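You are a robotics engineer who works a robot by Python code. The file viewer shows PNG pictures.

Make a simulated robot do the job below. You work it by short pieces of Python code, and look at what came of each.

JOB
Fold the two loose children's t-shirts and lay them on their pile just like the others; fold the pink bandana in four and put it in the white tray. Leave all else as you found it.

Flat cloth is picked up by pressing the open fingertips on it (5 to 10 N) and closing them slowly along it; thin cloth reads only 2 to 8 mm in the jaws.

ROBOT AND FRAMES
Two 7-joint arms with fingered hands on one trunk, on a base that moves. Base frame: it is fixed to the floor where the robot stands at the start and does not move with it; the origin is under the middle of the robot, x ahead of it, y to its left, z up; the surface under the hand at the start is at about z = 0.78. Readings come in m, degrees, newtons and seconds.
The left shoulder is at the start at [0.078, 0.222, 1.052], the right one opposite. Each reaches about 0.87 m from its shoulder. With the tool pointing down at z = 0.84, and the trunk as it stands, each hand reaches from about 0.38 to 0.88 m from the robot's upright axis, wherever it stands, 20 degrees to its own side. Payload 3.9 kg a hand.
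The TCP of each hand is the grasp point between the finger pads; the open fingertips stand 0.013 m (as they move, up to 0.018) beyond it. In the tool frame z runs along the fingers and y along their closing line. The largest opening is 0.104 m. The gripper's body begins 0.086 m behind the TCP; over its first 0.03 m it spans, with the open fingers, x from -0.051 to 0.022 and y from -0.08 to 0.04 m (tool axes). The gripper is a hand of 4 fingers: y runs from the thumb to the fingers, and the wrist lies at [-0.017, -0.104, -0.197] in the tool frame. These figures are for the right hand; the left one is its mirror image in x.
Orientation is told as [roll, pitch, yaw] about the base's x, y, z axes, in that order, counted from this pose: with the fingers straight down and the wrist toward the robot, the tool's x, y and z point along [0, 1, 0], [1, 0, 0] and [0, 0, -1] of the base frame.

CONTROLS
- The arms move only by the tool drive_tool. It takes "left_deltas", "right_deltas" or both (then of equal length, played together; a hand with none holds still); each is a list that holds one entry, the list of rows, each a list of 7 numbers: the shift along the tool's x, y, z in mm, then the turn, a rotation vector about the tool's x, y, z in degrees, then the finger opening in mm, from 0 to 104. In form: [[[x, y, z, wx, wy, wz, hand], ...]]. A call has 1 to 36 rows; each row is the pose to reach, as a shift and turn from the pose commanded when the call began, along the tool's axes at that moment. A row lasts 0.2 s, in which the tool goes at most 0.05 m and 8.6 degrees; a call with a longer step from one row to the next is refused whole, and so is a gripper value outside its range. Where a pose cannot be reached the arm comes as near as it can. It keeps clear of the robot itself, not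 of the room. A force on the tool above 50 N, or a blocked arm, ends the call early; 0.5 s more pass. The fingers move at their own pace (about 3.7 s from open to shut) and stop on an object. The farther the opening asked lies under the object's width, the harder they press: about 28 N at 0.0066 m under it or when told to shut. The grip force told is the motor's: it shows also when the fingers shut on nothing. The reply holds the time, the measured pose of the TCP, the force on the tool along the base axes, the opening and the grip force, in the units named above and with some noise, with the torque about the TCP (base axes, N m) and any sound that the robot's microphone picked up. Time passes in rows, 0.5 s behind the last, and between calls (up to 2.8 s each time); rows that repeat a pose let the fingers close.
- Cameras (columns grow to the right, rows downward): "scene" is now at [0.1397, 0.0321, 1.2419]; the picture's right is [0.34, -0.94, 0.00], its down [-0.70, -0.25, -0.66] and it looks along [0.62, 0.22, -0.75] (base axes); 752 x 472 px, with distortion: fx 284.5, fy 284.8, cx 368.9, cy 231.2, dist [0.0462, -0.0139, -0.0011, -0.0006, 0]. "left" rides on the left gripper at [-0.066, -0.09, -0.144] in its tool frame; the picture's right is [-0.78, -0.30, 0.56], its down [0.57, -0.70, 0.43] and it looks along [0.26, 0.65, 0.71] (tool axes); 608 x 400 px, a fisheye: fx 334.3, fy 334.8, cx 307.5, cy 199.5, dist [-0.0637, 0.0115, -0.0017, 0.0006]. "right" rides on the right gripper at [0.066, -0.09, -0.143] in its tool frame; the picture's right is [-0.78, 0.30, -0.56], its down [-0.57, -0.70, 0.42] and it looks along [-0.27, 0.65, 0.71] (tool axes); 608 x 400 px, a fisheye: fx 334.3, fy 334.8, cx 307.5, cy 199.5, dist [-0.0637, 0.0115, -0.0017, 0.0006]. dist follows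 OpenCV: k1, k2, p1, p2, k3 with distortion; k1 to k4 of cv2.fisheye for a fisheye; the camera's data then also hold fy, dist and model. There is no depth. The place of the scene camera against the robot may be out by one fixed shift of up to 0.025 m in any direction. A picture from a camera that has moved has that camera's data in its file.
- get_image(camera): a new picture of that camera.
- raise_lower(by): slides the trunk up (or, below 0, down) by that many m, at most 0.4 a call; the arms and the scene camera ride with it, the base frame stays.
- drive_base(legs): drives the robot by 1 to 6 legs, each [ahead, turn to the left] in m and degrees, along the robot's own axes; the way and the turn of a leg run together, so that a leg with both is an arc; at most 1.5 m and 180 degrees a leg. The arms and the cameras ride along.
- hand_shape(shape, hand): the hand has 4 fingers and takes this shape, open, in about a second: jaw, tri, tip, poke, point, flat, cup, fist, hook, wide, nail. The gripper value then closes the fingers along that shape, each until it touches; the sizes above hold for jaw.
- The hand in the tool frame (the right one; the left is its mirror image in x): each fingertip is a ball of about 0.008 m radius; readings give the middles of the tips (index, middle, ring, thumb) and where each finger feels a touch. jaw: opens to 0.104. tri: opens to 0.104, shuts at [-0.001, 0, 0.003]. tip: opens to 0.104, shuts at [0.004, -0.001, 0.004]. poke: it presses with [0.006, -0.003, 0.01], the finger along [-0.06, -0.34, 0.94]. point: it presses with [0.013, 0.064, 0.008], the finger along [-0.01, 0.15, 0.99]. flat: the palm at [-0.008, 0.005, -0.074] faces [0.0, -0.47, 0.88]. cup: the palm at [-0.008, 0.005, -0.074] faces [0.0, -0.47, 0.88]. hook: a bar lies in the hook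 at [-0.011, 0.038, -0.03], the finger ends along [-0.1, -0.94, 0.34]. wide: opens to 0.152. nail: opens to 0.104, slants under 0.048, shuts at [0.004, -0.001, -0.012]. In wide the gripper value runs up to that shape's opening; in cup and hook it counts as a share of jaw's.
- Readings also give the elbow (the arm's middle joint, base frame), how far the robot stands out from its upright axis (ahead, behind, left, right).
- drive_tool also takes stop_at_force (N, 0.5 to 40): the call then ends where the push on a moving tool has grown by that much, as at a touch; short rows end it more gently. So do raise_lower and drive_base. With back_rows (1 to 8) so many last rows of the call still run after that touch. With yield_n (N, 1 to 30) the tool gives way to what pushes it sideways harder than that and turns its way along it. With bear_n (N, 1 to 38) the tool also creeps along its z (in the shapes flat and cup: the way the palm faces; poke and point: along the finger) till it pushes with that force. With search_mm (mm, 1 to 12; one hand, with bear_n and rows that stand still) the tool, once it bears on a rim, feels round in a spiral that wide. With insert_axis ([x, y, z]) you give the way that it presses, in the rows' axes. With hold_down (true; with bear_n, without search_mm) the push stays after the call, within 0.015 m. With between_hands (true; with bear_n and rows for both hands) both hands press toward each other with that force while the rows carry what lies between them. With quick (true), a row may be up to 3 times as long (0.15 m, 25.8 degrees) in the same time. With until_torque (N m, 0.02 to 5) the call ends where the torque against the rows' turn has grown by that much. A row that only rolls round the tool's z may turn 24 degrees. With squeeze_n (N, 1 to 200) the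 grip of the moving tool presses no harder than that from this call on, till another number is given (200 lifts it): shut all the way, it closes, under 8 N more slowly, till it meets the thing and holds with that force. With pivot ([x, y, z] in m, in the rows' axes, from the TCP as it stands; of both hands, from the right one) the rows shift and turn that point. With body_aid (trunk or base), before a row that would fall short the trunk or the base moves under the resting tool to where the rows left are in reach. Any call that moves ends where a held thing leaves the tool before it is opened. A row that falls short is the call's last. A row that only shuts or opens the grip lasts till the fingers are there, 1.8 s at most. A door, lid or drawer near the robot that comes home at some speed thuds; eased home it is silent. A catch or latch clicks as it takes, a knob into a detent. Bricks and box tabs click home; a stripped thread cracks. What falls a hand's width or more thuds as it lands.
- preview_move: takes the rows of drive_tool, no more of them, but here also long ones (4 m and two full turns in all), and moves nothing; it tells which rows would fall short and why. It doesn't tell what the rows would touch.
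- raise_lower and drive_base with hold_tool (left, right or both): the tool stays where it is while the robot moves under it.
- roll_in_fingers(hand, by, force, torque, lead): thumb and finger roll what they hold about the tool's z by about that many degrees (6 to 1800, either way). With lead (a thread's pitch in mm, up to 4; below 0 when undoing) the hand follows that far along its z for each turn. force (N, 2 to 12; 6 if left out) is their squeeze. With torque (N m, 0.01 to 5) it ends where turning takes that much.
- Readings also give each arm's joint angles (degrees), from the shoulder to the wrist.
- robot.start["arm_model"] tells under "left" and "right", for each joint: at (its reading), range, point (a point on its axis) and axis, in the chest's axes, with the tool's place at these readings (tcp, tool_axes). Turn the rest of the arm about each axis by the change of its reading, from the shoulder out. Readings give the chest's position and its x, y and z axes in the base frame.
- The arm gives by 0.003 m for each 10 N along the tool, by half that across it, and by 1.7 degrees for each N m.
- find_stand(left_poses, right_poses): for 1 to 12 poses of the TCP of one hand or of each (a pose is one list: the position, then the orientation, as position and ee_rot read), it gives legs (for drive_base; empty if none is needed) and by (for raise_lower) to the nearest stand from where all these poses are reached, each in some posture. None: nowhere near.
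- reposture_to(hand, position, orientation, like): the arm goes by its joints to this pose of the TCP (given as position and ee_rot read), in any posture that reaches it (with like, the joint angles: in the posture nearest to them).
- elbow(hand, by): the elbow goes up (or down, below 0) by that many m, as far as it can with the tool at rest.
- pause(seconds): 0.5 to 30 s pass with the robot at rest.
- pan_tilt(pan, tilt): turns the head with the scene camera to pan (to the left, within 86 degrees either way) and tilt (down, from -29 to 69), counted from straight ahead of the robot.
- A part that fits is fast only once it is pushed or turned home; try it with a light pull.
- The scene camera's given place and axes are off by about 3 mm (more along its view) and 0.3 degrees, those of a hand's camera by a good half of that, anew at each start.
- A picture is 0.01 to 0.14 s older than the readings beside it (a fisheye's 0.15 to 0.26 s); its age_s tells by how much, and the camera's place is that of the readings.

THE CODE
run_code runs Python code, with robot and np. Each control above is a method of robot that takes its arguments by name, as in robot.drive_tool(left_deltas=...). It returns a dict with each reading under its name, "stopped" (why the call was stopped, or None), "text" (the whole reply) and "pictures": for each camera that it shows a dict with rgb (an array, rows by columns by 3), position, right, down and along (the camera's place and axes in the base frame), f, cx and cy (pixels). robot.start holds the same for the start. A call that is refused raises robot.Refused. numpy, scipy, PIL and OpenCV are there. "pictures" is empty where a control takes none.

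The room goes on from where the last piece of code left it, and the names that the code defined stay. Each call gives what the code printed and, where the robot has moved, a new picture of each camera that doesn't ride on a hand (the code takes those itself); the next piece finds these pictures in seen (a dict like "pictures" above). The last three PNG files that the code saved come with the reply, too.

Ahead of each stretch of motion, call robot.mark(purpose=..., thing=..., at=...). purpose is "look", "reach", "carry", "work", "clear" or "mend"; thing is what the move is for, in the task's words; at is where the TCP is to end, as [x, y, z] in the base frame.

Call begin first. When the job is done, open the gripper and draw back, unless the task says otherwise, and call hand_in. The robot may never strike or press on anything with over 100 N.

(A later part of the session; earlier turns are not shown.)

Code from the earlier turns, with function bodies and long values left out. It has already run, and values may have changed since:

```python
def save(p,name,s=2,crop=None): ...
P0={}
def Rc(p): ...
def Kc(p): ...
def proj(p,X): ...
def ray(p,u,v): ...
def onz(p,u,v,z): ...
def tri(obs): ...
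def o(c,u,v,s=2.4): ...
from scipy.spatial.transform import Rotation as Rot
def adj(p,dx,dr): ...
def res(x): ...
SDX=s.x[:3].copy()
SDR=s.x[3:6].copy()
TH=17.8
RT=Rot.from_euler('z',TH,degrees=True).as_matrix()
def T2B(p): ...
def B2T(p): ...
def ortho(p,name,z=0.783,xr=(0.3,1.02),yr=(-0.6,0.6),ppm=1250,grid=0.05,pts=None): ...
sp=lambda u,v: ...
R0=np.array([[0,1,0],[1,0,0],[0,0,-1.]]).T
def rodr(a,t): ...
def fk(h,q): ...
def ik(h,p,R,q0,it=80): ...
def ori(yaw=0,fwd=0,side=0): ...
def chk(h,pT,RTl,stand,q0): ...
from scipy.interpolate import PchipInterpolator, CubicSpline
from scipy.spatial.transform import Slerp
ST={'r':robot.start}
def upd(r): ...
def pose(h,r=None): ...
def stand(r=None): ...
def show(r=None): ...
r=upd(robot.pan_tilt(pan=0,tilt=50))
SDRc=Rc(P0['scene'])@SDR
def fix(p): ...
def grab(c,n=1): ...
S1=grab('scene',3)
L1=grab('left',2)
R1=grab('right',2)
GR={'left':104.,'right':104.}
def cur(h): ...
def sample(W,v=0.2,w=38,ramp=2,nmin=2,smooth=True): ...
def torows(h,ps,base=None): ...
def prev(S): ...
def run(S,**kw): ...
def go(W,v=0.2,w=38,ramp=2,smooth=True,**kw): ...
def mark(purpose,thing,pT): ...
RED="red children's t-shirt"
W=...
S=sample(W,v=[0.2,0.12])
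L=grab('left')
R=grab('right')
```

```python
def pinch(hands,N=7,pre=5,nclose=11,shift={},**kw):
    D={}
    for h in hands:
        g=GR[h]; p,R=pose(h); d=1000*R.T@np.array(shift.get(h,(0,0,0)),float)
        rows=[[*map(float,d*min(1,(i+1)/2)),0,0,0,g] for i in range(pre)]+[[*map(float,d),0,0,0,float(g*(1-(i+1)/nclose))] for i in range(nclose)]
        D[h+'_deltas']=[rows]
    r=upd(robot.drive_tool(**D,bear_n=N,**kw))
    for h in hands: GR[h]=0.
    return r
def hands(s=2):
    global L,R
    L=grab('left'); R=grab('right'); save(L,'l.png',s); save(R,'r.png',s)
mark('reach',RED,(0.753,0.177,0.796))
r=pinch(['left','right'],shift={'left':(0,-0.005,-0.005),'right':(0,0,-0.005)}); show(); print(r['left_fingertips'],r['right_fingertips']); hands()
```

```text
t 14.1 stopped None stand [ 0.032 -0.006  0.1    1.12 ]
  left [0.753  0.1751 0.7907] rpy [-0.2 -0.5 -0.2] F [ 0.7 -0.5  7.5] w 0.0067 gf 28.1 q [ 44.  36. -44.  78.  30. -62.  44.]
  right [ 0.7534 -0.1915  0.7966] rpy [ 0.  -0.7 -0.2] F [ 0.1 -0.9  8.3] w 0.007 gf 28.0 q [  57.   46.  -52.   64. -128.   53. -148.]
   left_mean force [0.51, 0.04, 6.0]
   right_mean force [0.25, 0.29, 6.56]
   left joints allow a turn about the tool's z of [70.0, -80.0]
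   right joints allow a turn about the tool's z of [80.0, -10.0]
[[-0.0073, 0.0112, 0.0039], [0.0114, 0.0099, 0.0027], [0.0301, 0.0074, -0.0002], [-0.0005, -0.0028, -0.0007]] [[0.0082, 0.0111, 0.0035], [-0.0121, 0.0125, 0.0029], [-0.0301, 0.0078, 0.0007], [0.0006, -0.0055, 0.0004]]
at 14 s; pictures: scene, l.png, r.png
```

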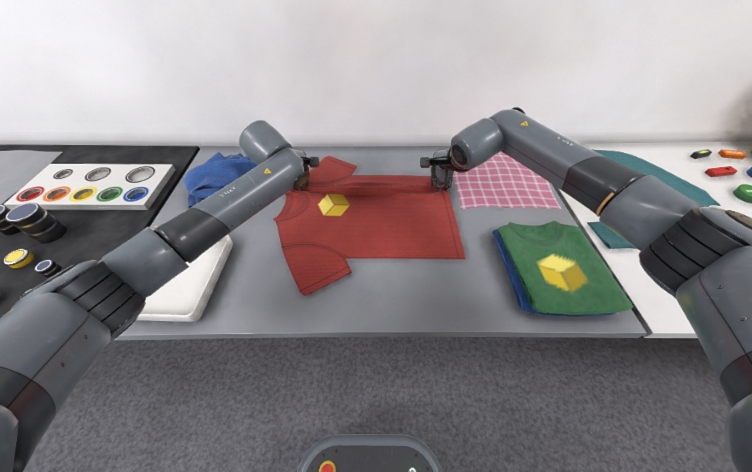

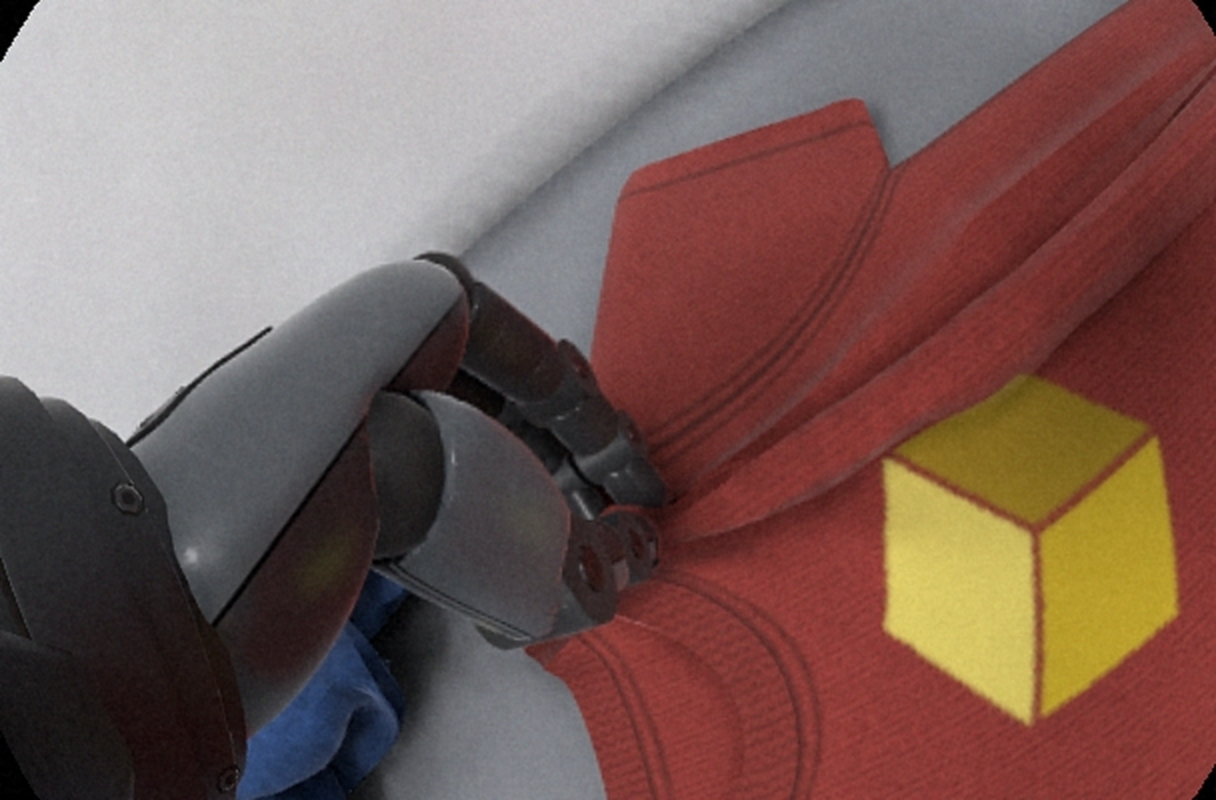

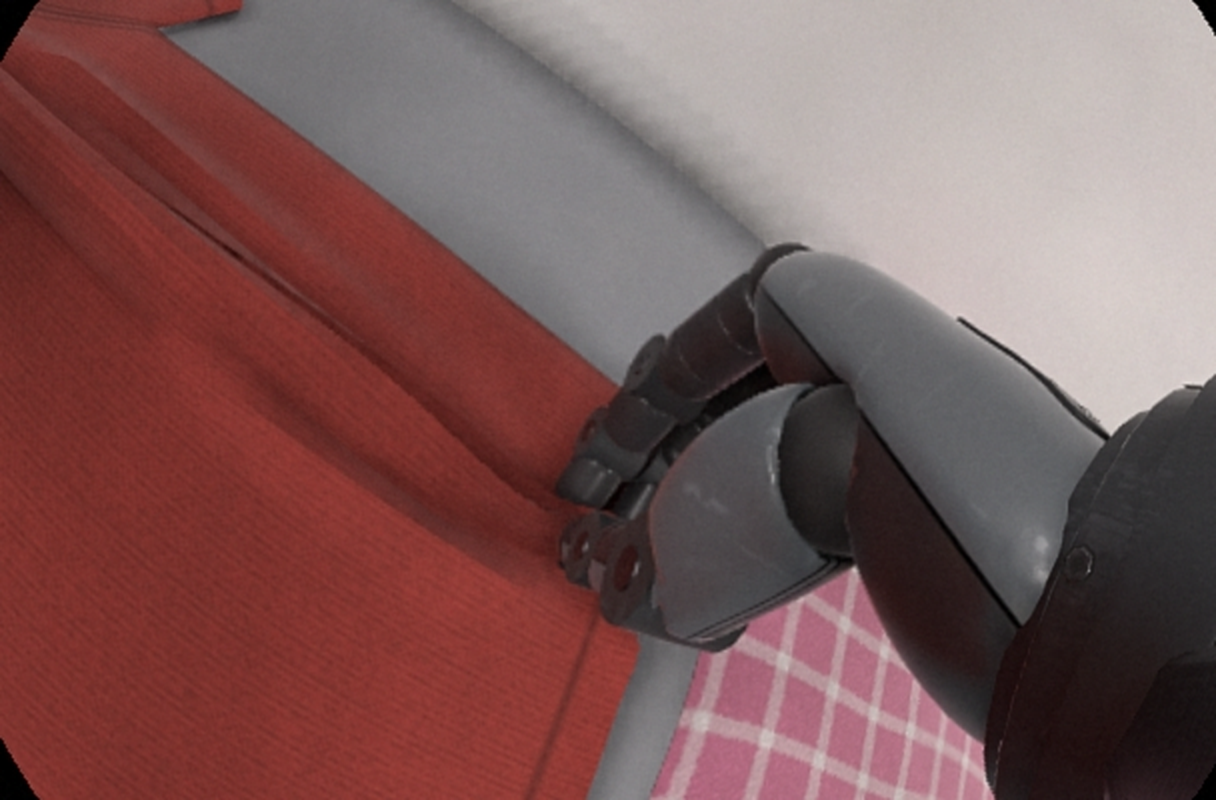

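```python
S2=grab('scene',3); ortho(S2,'o.png',yr=(-0.35,0.35),ppm=1500)
save(L,'l.png',5,(230,170,470,370)); save(R,'r.png',5,(160,170,400,370))
```

```text
at 14 s; pictures: o.png, l.png, r.png
```

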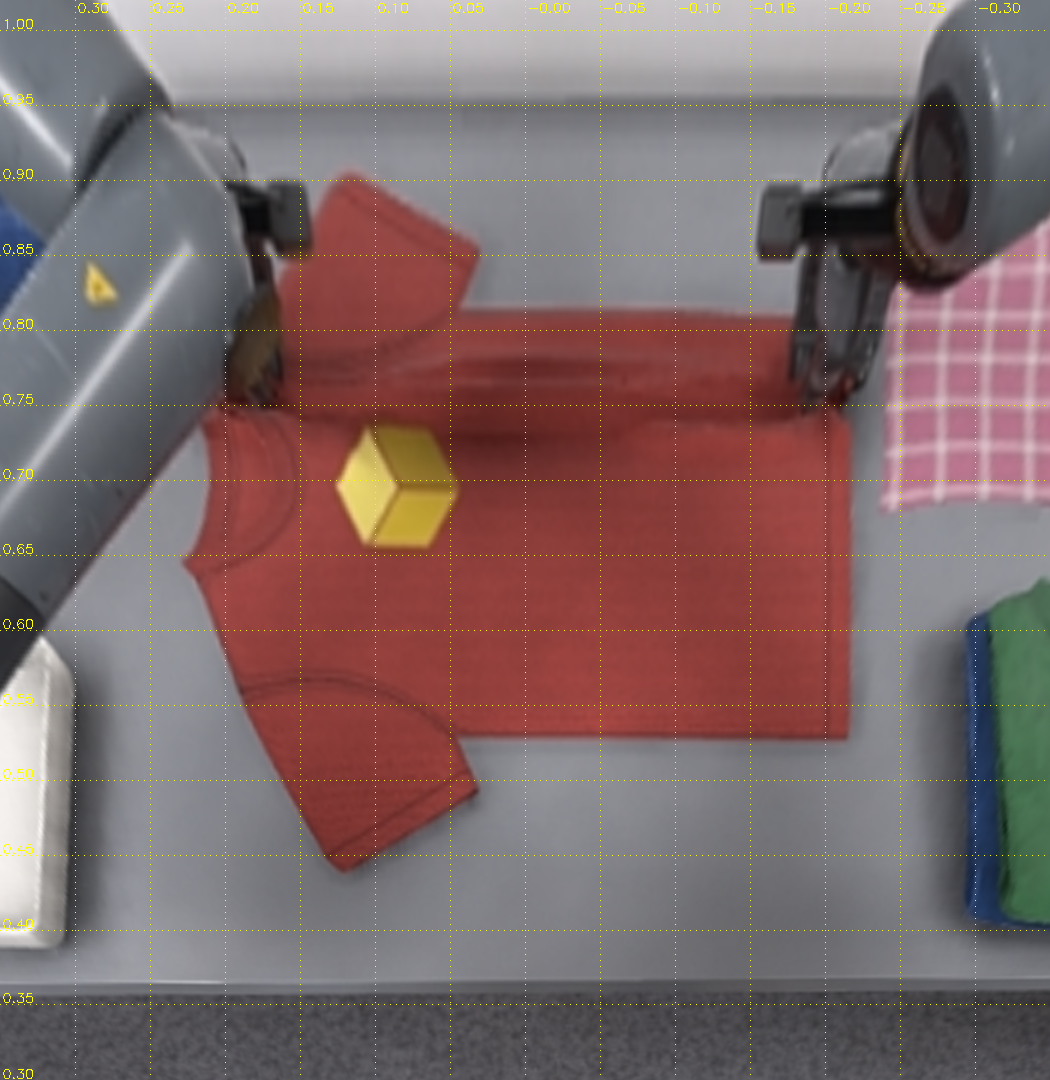

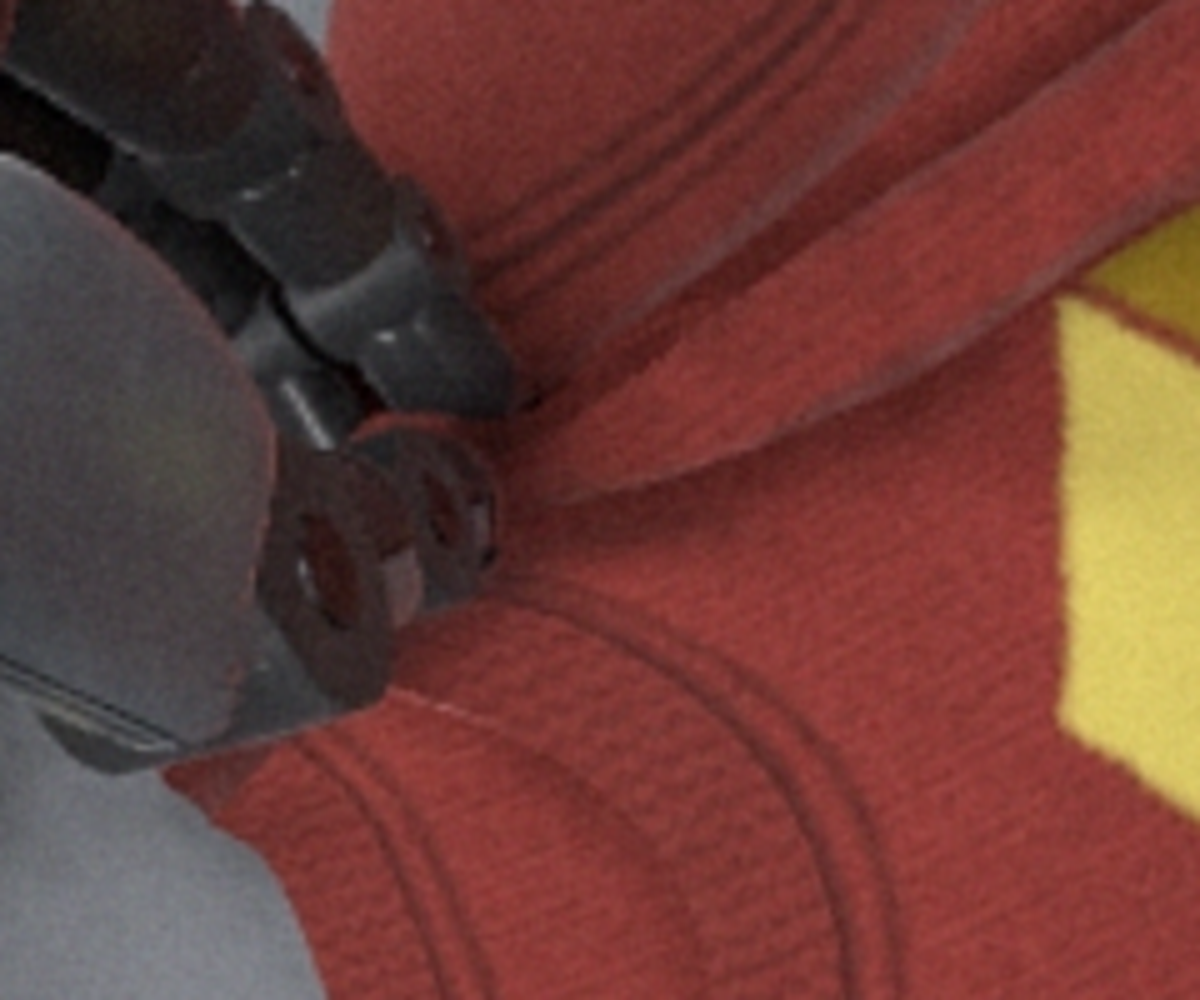

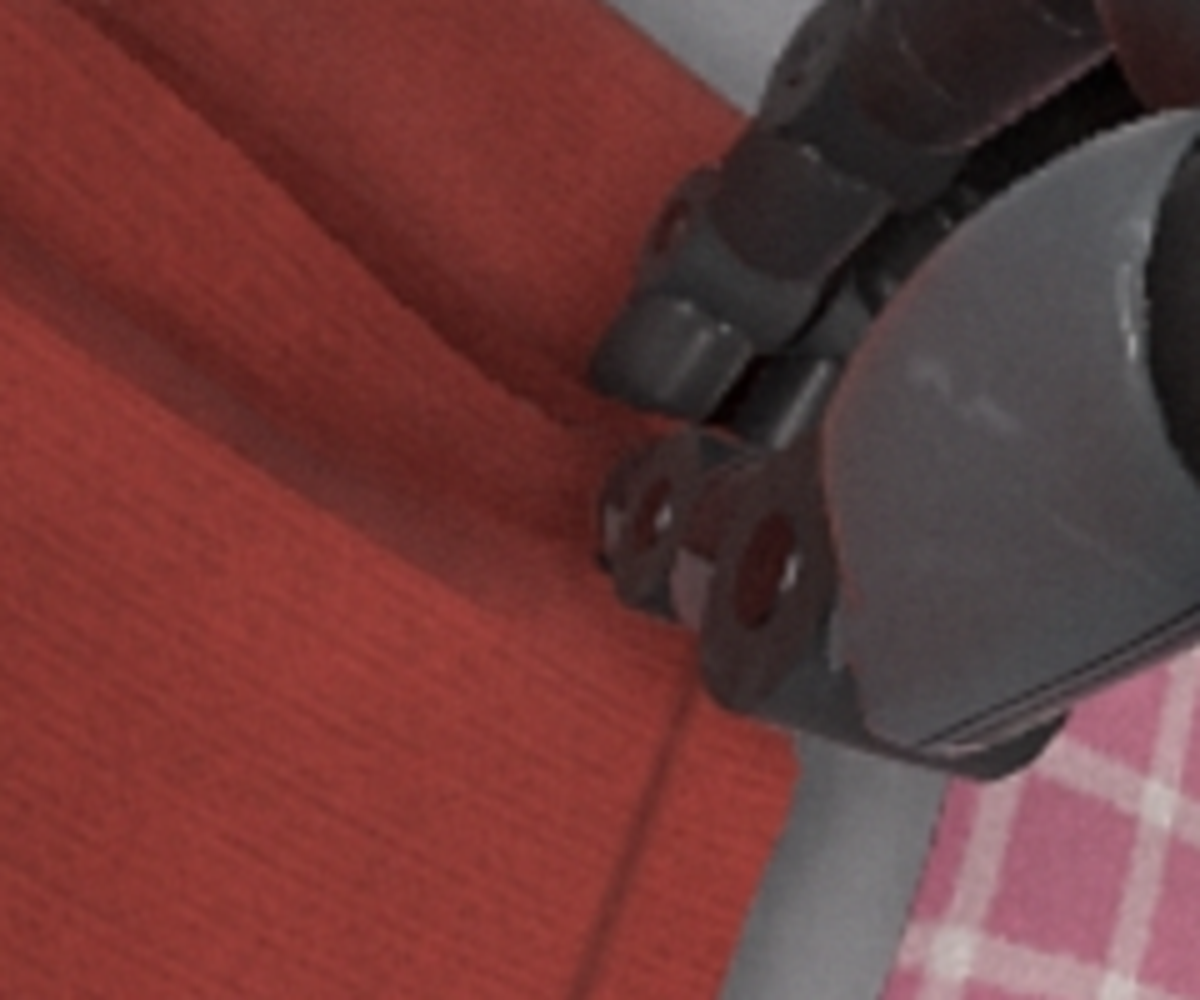

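```python
def two(pts,bl,br,g=0,dzl=0,dzr=0):
    return {'left':[((a,bl,z+dzl),ori(0,f),g) for a,z,f in pts],'right':[((a,br,z+dzr),ori(0,f),g) for a,z,f in pts]}
W=two([(0.756,0.85,0),(0.80,1.03,12),(0.865,1.135,25)],0.179,-0.195,dzl=-0.003,dzr=0.002)
S=sample(W,v=[0.1,0.16,0.14]); prev(S)
mark('work',RED,W['left'][-1][0]); run(S); show(); S3=grab('scene'); save(S3,'s.png',3.5,(180,0,580,300)); hands()
```

```text
15 rows; every row is in reach
left fingertips at the last pose, as now bent (base frame): [[0.785, 0.432, 1.126], [0.778, 0.449, 1.126], [0.768, 0.466, 1.127], [0.769, 0.435, 1.123]]
right fingertips at the last pose, as now bent (base frame): [[0.895, 0.09, 1.131], [0.9, 0.072, 1.131], [0.902, 0.053, 1.131], [0.882, 0.079, 1.127]]
t 17.6 stopped None stand [ 0.035 -0.006  0.1    1.124]
  left [0.8678 0.1782 1.1243] rpy [  0.2 -24.4   0.2] F [-0.2 -0.4 -1. ] w 0.0058 gf 28.0 q [ 73.  36. -36.  66.  31. -62.  37.]
  right [ 0.8683 -0.1951  1.1296] rpy [ -0.1 -24.2   0.2] F [ 0.1  0.3 -0.7] w 0.0032 gf 27.9 q [  82.   45.  -42.   50. -128.   54. -160.]
   left joints allow a turn about the tool's z of [50.0, -60.0]
   right joints allow a turn about the tool's z of [60.0, 0.0]
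at 18 s; pictures: scene, s.png, l.png, r.png
```

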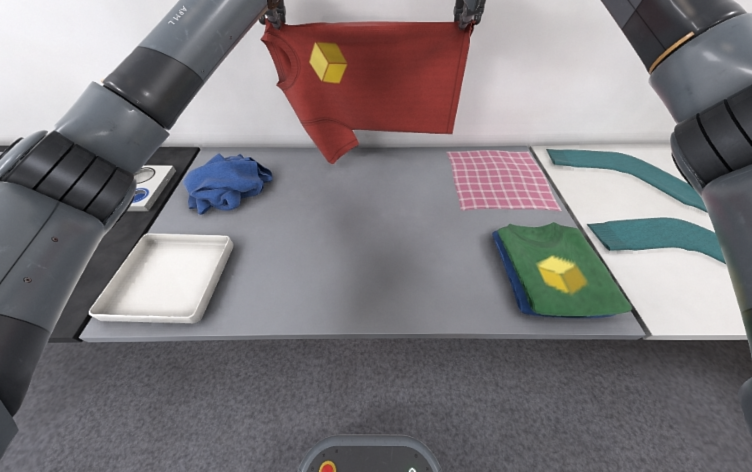

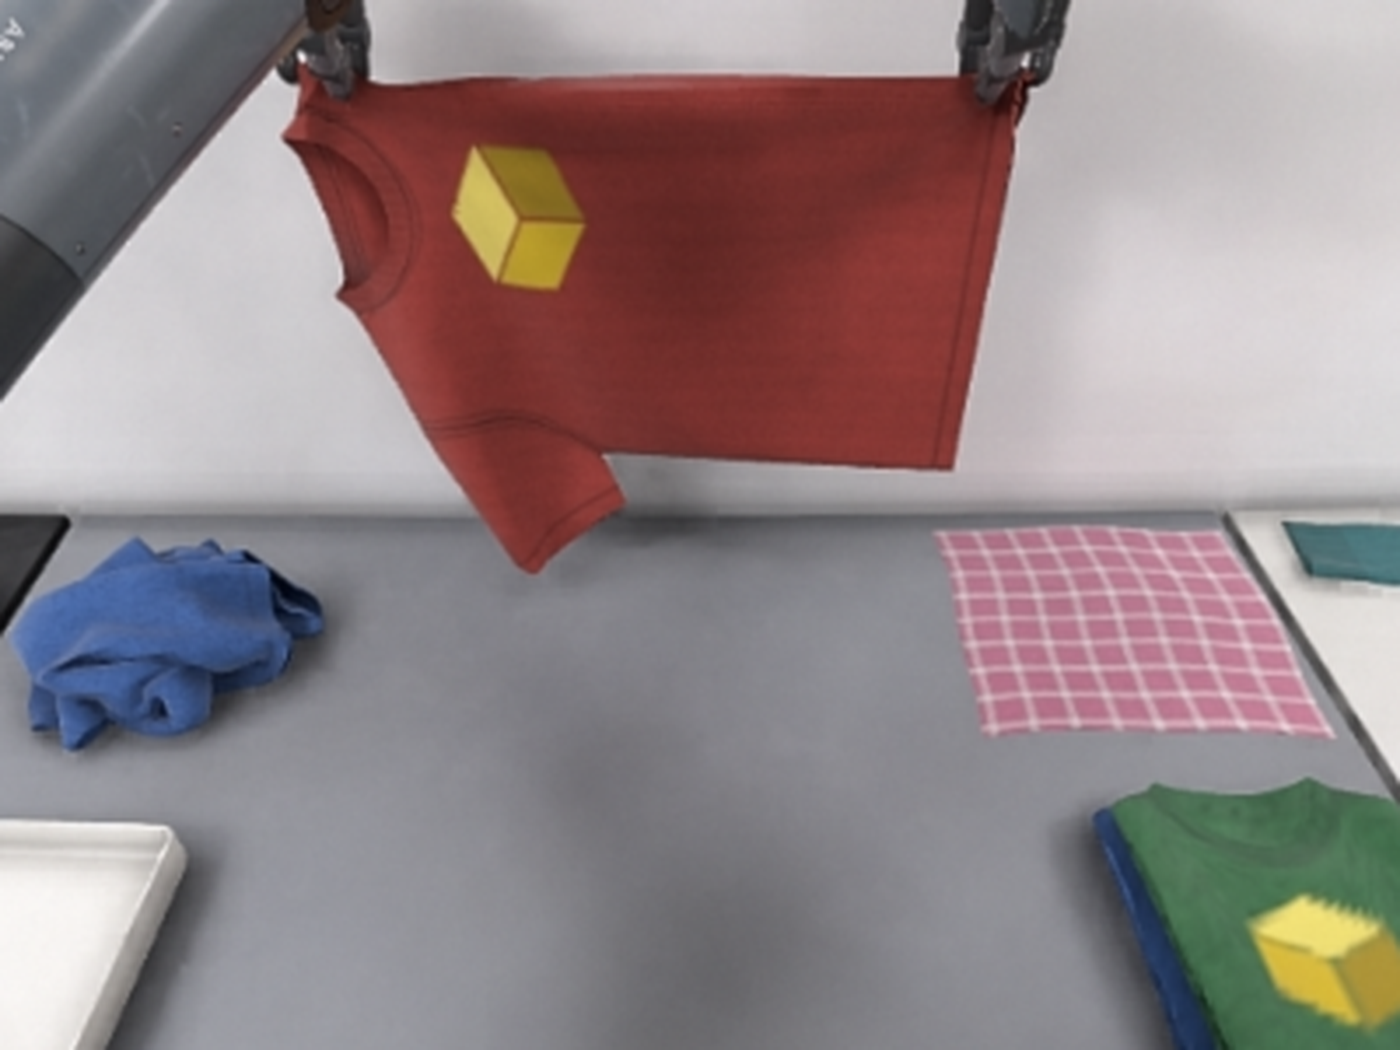

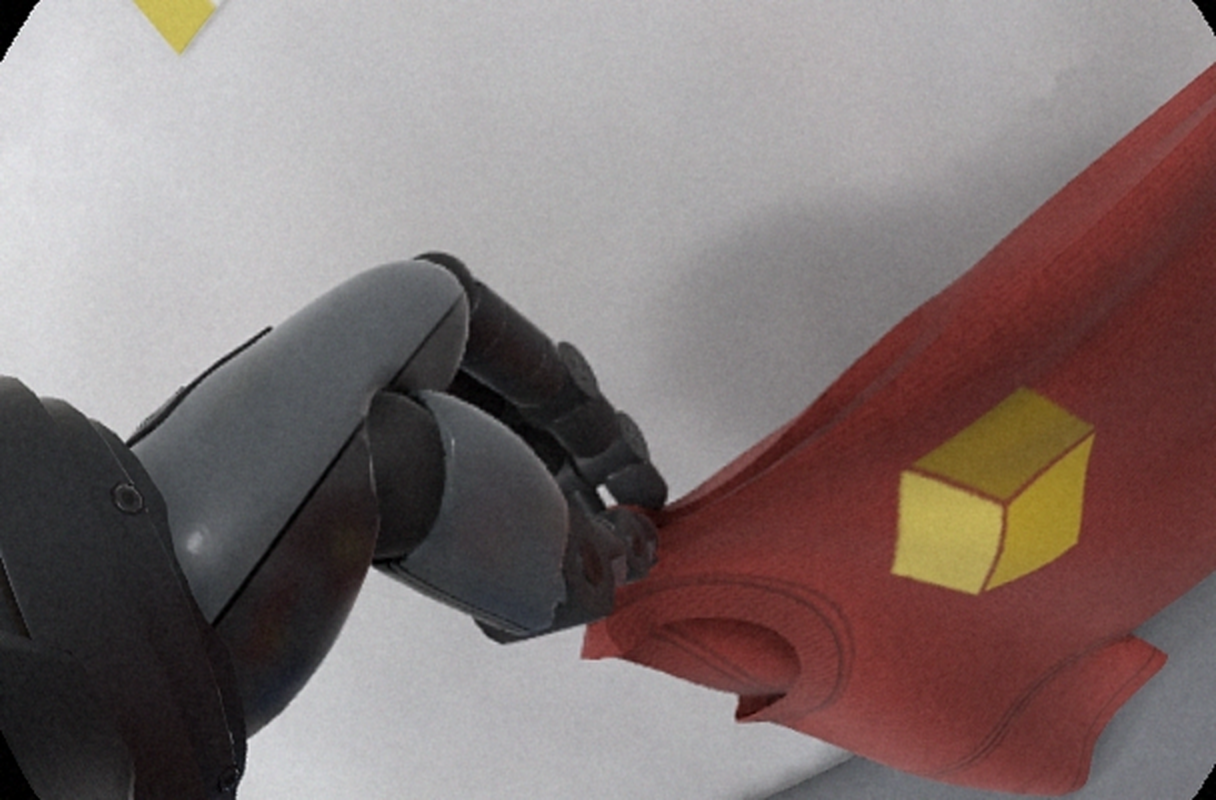

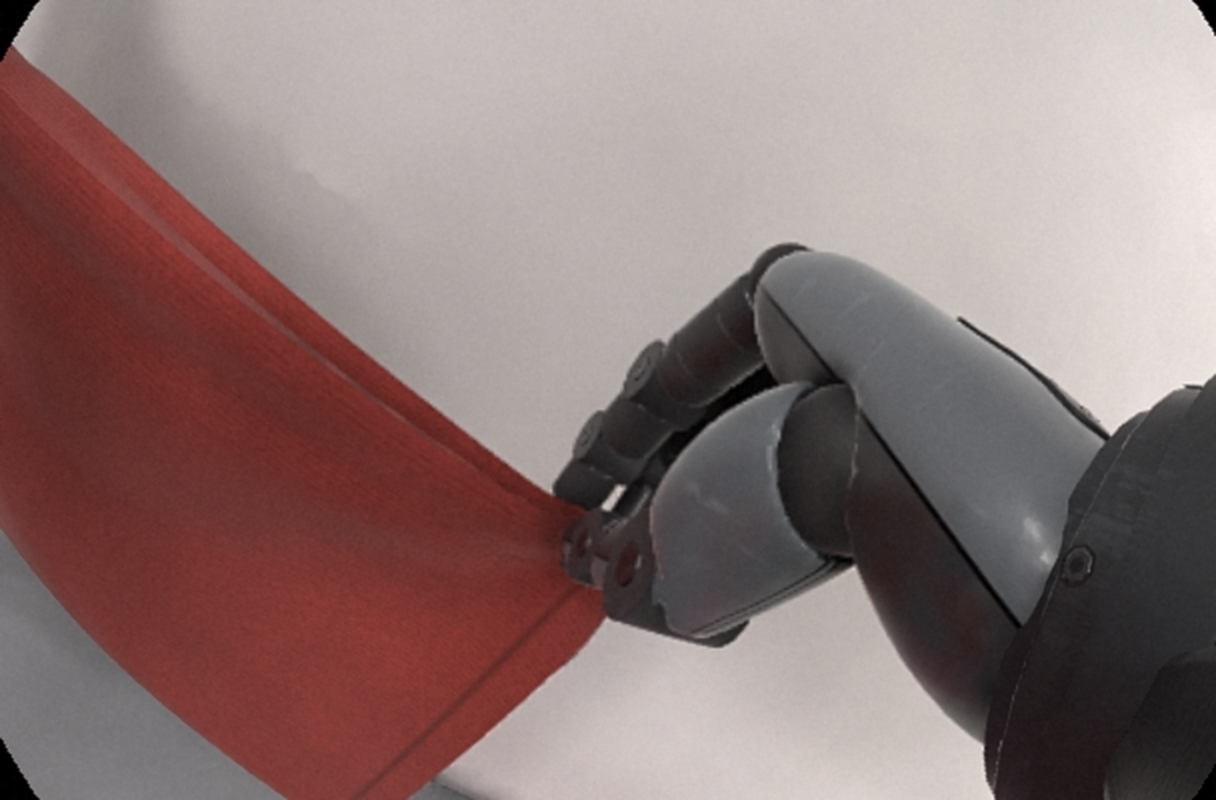

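```python
W=two([(0.815,1.108,25),(0.66,0.945,25),(0.545,0.828,25),(0.495,0.801,25)],0.179,-0.195,dzl=-0.002,dzr=0.002)
S=sample(W,v=[0.12,0.15,0.13,0.08]); r=prev(S)
if 'every row' in r['text']:
    mark('work',RED,W['left'][-1][0]); run(S); show(); S3=grab('scene'); ortho(S3,'o.png',yr=(-0.35,0.35),ppm=1500); hands()
```

```text
22 rows; right hand would fall short: row 16, 17, 18, 19, 20, 21, 22 (row 16: joint 5 at its end (1 is at the shoulder); short by 0.016 m and 0.0 degrees; another posture of the arm reaches the last pose; with body_aid the robot looks for a place from which the rows are in reach)
left fingertips at the last pose, as now bent (base frame): [[0.429, 0.319, 0.799], [0.422, 0.337, 0.799], [0.411, 0.353, 0.8], [0.414, 0.323, 0.797]]
right fingertips at the last pose, as now bent (base frame): [[0.54, -0.023, 0.803], [0.546, -0.041, 0.803], [0.545, -0.062, 0.803], [0.529, -0.035, 0.799]]
at 20 s; pictures: scene
```

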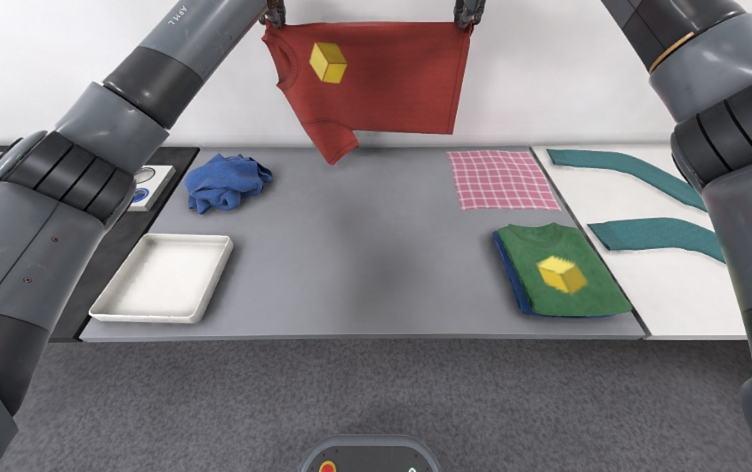

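```python
for f in [(22,15,10,8),(20,10,4,0)]:
    W=two([(0.815,1.108,f[0]),(0.66,0.945,f[1]),(0.545,0.828,f[2]),(0.495,0.801,f[3])],0.179,-0.195,dzl=-0.002,dzr=0.002)
    S=sample(W,v=[0.12,0.15,0.13,0.08]); r=prev(S)
    if 'every row' in r['text']:
        mark('work',RED,W['left'][-1][0]); run(S); show(); S3=grab('scene'); ortho(S3,'o.png',yr=(-0.35,0.35),ppm=1500); hands(); break
```

```text
22 rows; every row is in reach
left fingertips at the last pose, as now bent (base frame): [[0.429, 0.319, 0.796], [0.422, 0.337, 0.797], [0.411, 0.353, 0.799], [0.414, 0.323, 0.798]]
right fingertips at the last pose, as now bent (base frame): [[0.54, -0.023, 0.8], [0.546, -0.041, 0.8], [0.545, -0.062, 0.802], [0.528, -0.035, 0.8]]
t 24.3 stopped None stand [ 0.034 -0.006  0.1    1.124]
  left [0.4957 0.1802 0.7987] rpy [-0.2 -8.4  0. ] F [ 0.2 -0.7  0.1] w 0.0026 gf 28.0 q [ -2.  55. -38. 137.  -0. -69.  63.]
  right [ 0.496  -0.1948  0.8019] rpy [ 0.1 -8.3  0.1] F [0.3 0.5 0.3] w 0.0026 gf 27.8 q [  33.   81.  -50.  133. -151.   61. -105.]
   left joints allow a turn about the tool's z of [260.0, -80.0]
   right joints allow a turn about the tool's z of [320.0, -30.0]
at 25 s; pictures: scene, o.png, l.png, r.png
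```

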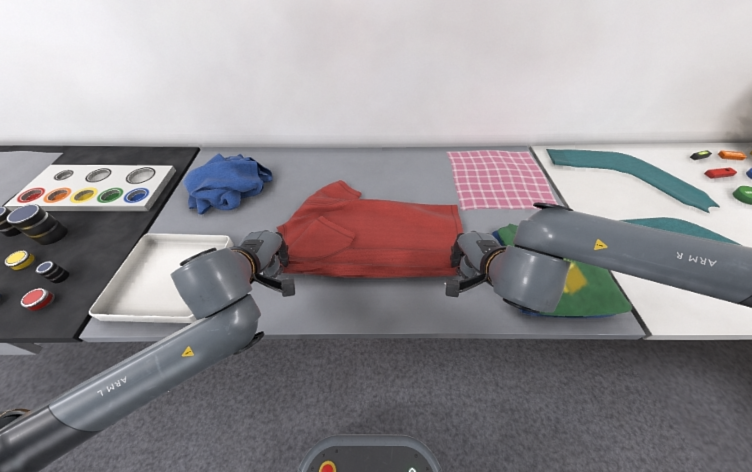

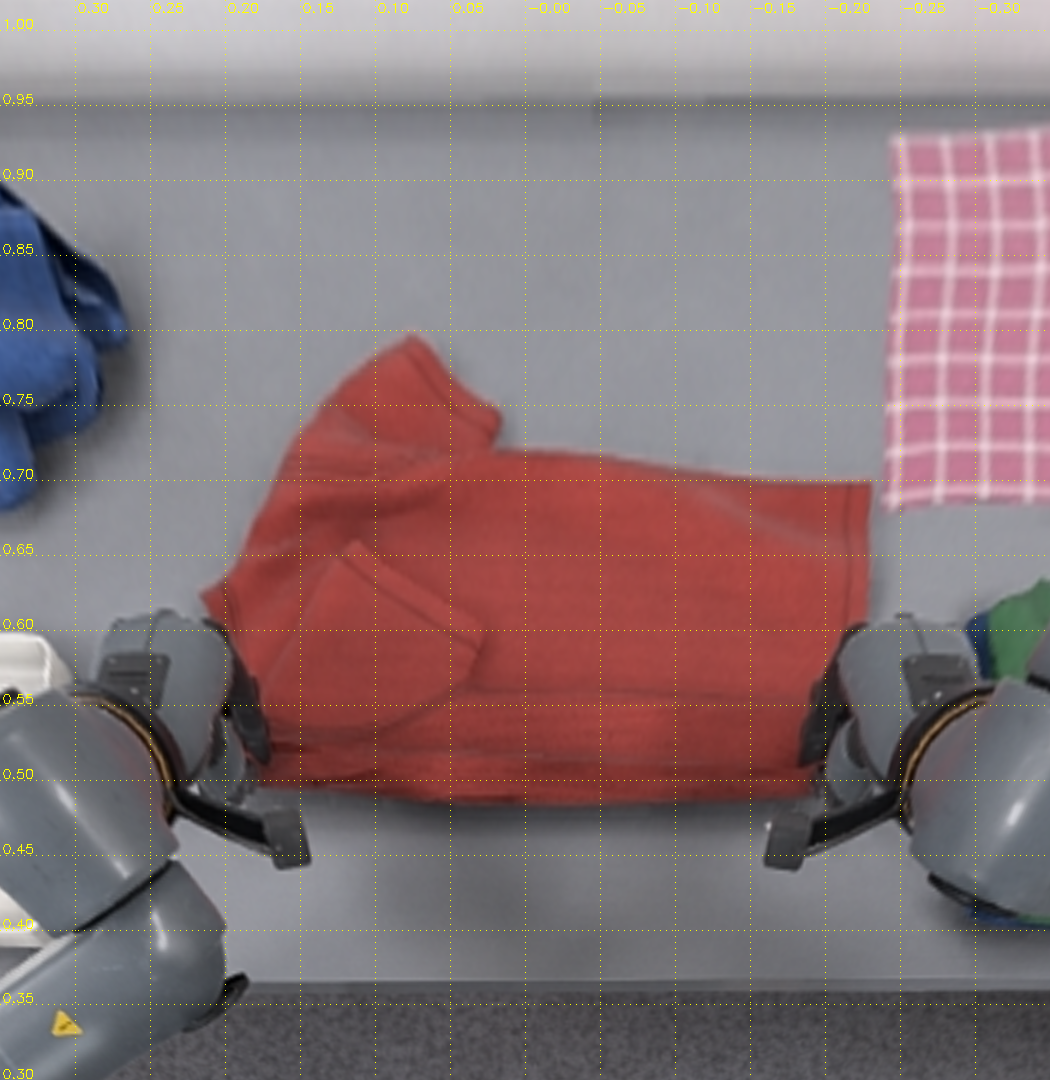

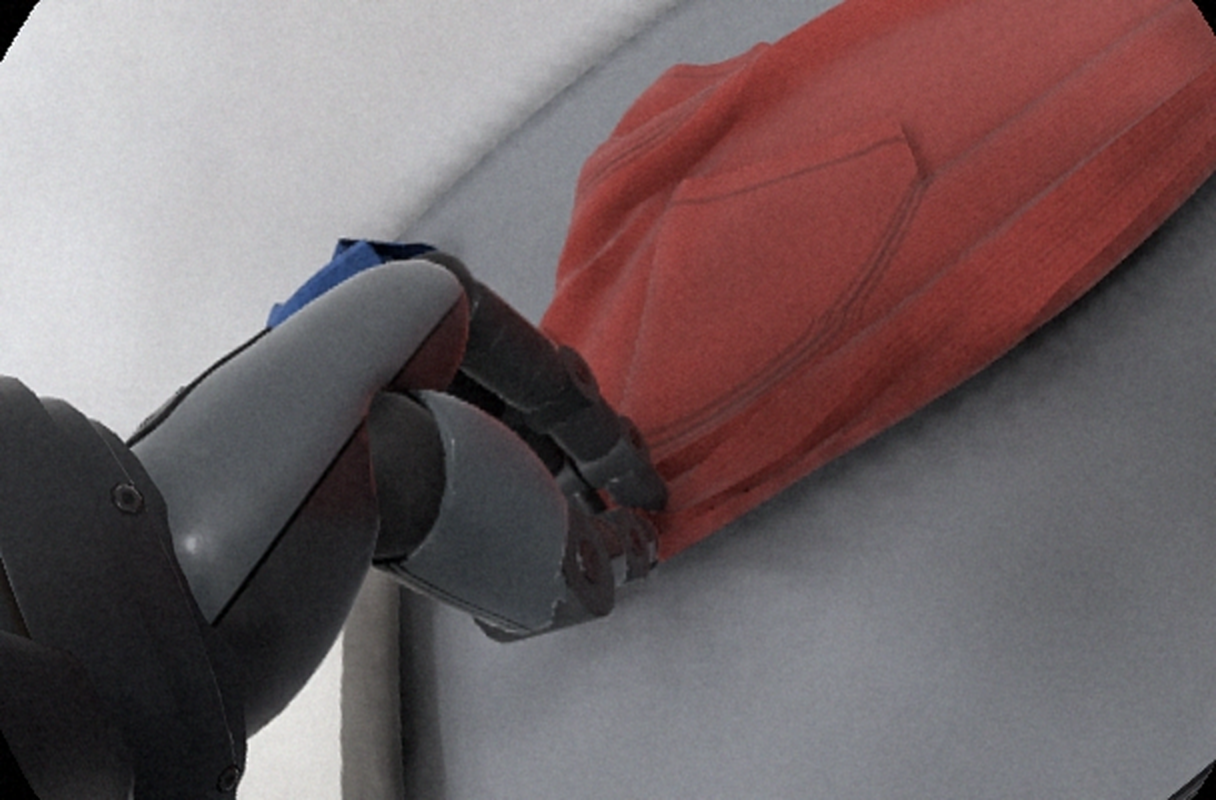

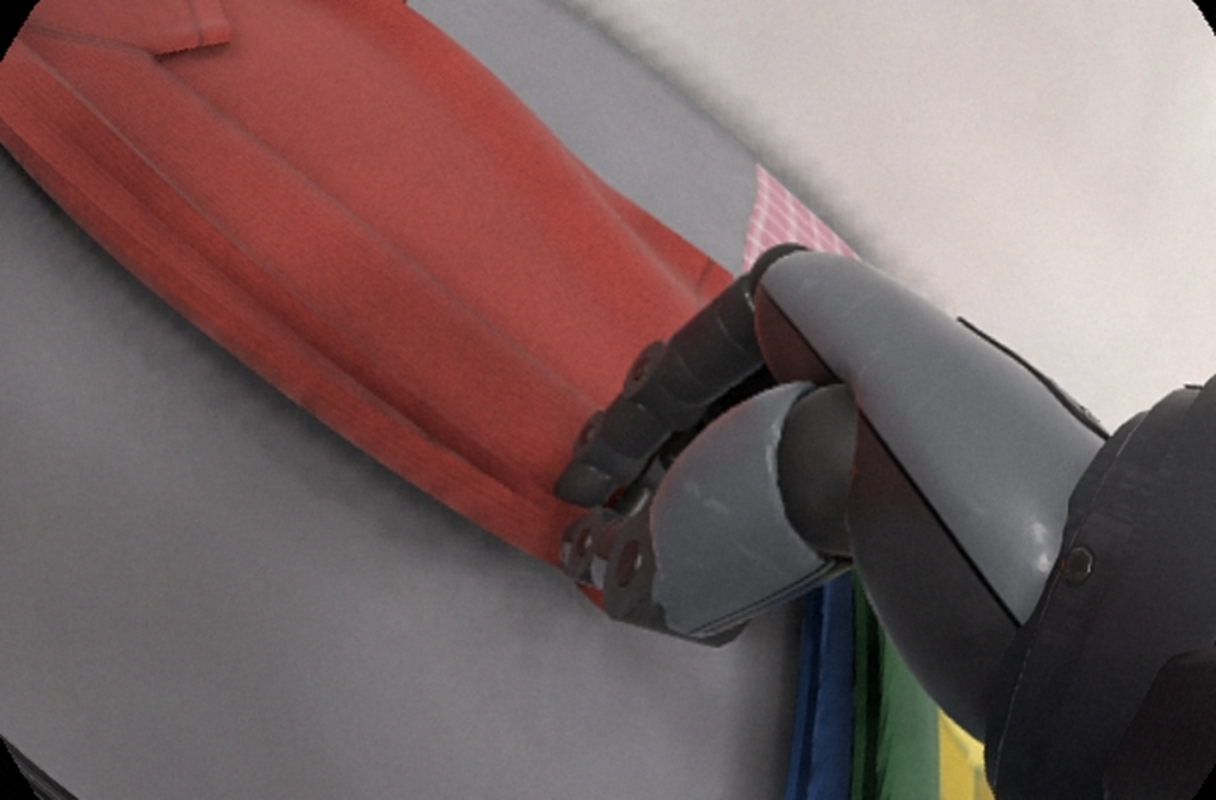

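```python
S3=grab('scene',4); ortho(S3,'o.png',xr=(0.42,0.9),yr=(-0.3,0.3),ppm=2200); hands(2.2)
```

```text
at 25 s; pictures: o.png, l.png, r.png
```

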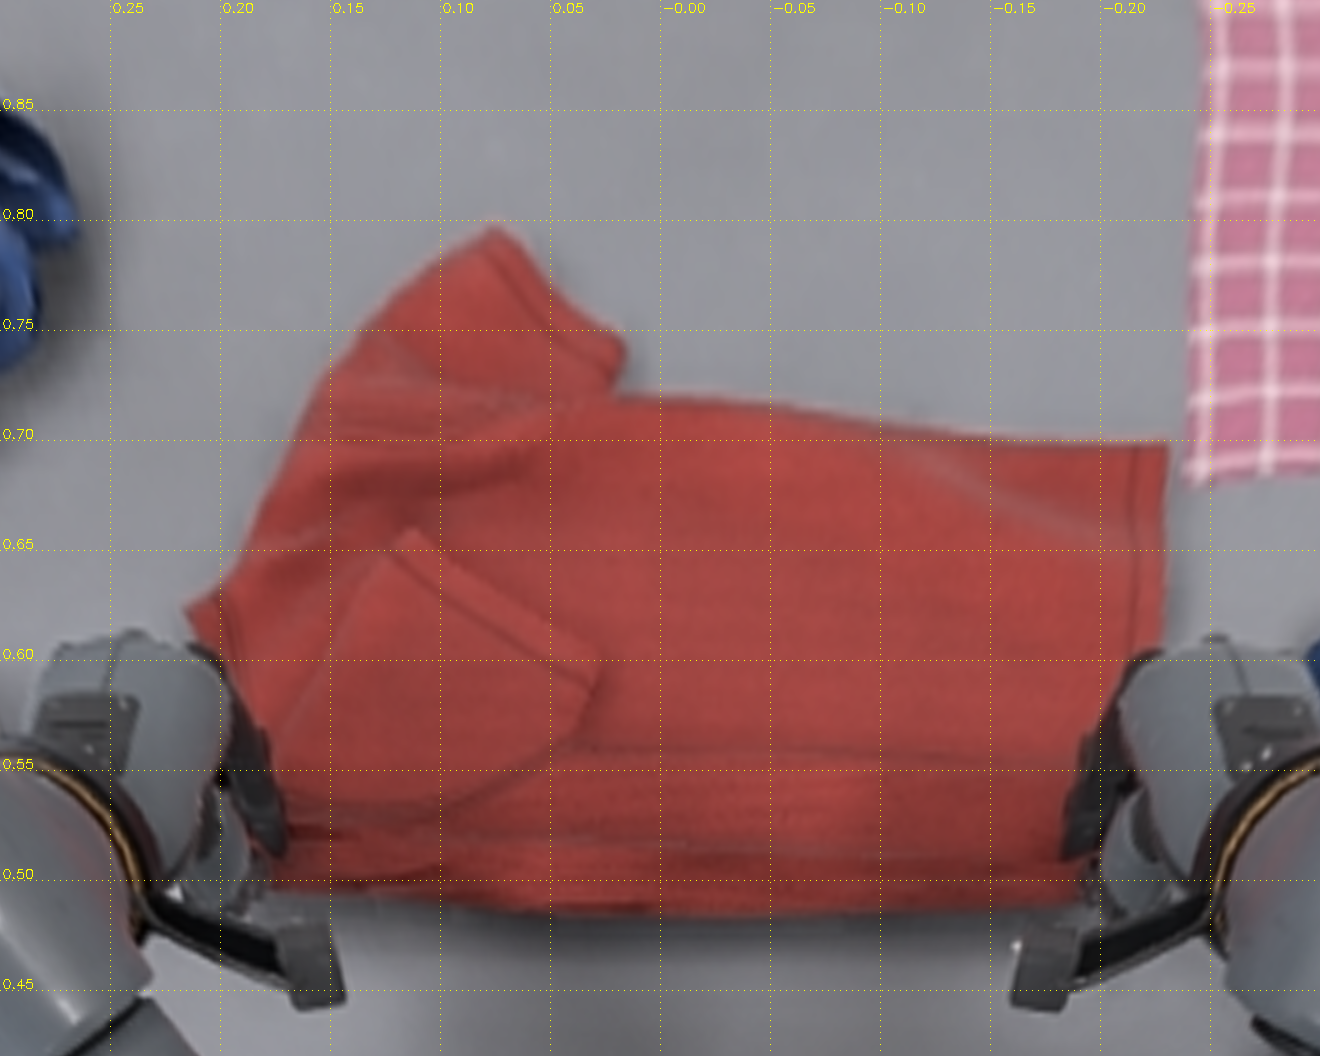

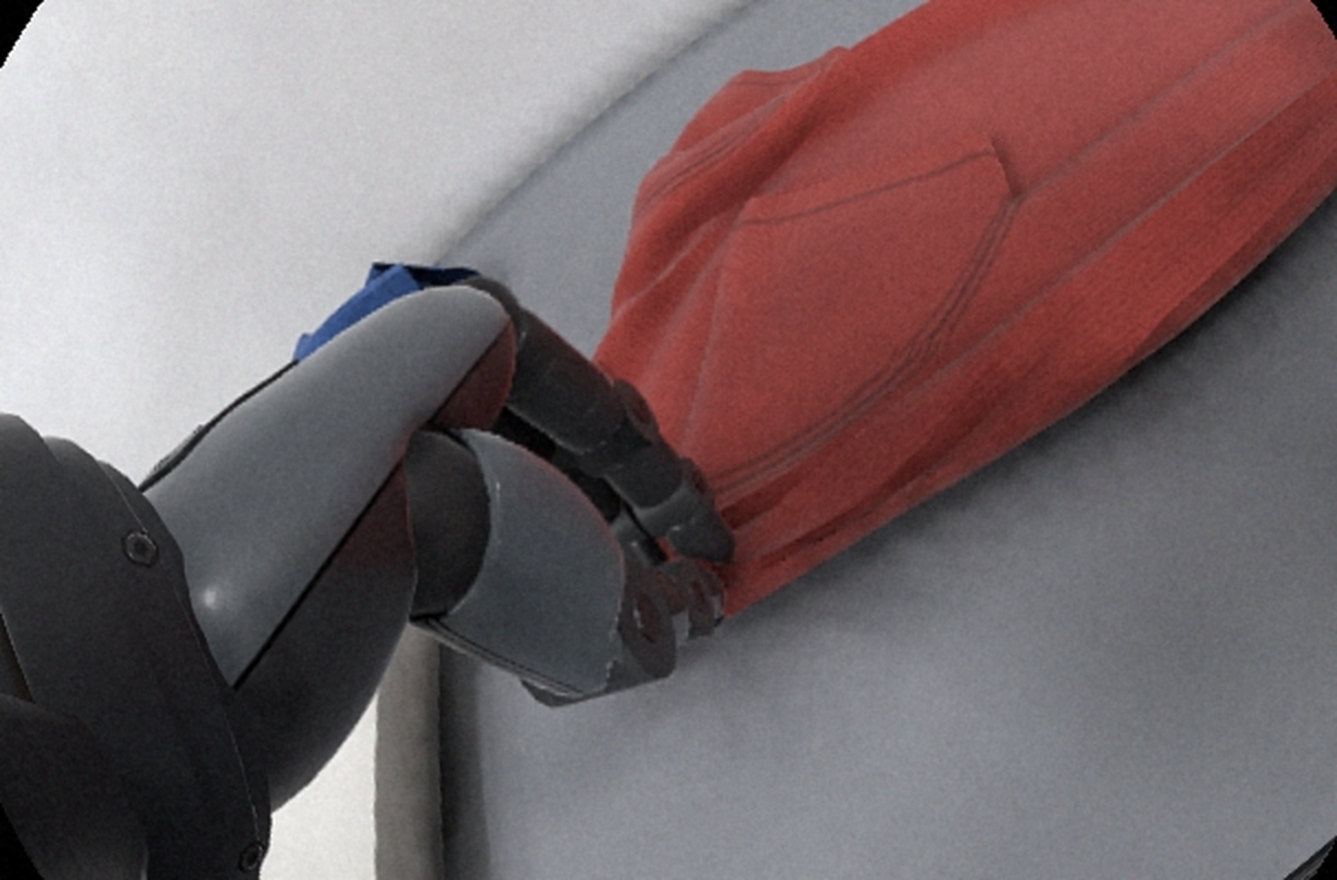

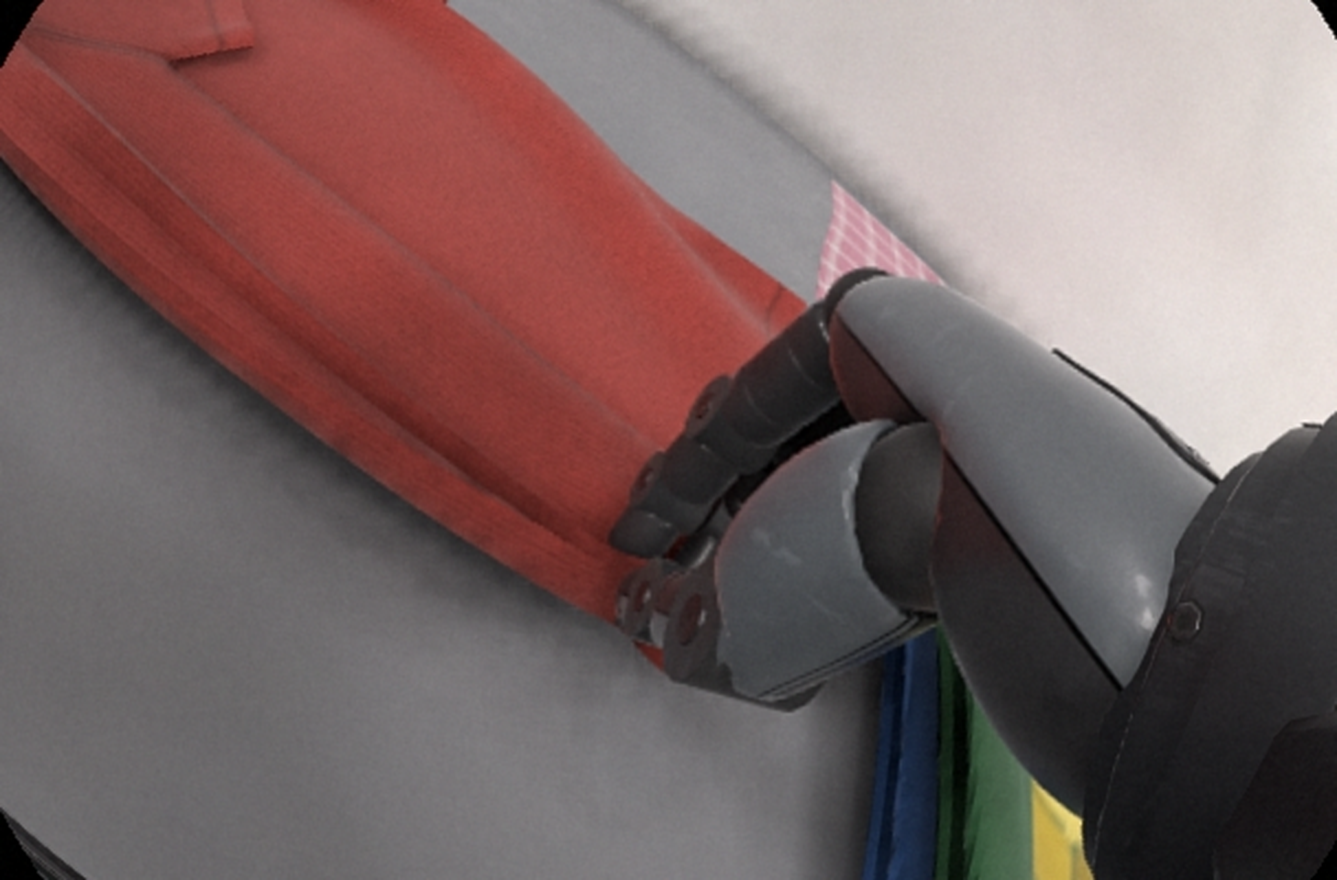

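```python
W={'left':[((0.487,0.181,0.803),ori(0,8),24),((0.485,0.181,0.835),ori(0,6),32),((0.62,0.135,0.865),ori(-6,0),32),((0.745,0.085,0.845),ori(-12,0),32),((0.755,0.08,0.825),ori(-12,0),32)],
   'right':[((0.487,-0.196,0.806),ori(0,8),24),((0.485,-0.196,0.838),ori(0,6),30),((0.58,-0.197,0.86),ori(0,0),30),((0.662,-0.197,0.84),ori(0,0),30),((0.668,-0.197,0.825),ori(0,0),30)]}
S=sample(W,v=[0.1,0.1,0.2,0.2,0.1],ramp=1); r=prev(S)
if 'every row' in r['text']:
    mark('reach',RED,W['left'][-1][0]); run(S); show(); S3=grab('scene',2); ortho(S3,'o.png',xr=(0.42,0.9),yr=(-0.3,0.3),ppm=2200); hands()
```

```text
16 rows; every row is in reach
left fingertips at the last pose, as now bent (base frame): [[0.705, 0.3, 0.819], [0.703, 0.319, 0.82], [0.695, 0.337, 0.823], [0.691, 0.307, 0.823]]
right fingertips at the last pose, as now bent (base frame): [[0.703, 0.027, 0.821], [0.709, 0.008, 0.821], [0.709, -0.011, 0.824], [0.692, 0.015, 0.824]]
t 28.2 stopped None stand [ 0.035 -0.006  0.1    1.124]
  left [0.7546 0.0803 0.823 ] rpy [  0.2   0.6 -12. ] F [-0.  -0.1 -0.3] w 0.0301 gf 0.0 q [ 51.  28. -46.  76.  34. -65.  36.]
  right [ 0.6678 -0.1965  0.824 ] rpy [-0.2  0.3 -0.1] F [0.1 0.2 0.3] w 0.0298 gf 0.0 q [  52.   61.  -52.   91. -128.   60. -136.]
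   left joints allow a turn about the tool's z of [60.0, -80.0]
   right joints allow a turn about the tool's z of [140.0, -20.0]
at 28 s; pictures: scene, o.png, l.png, r.png
```

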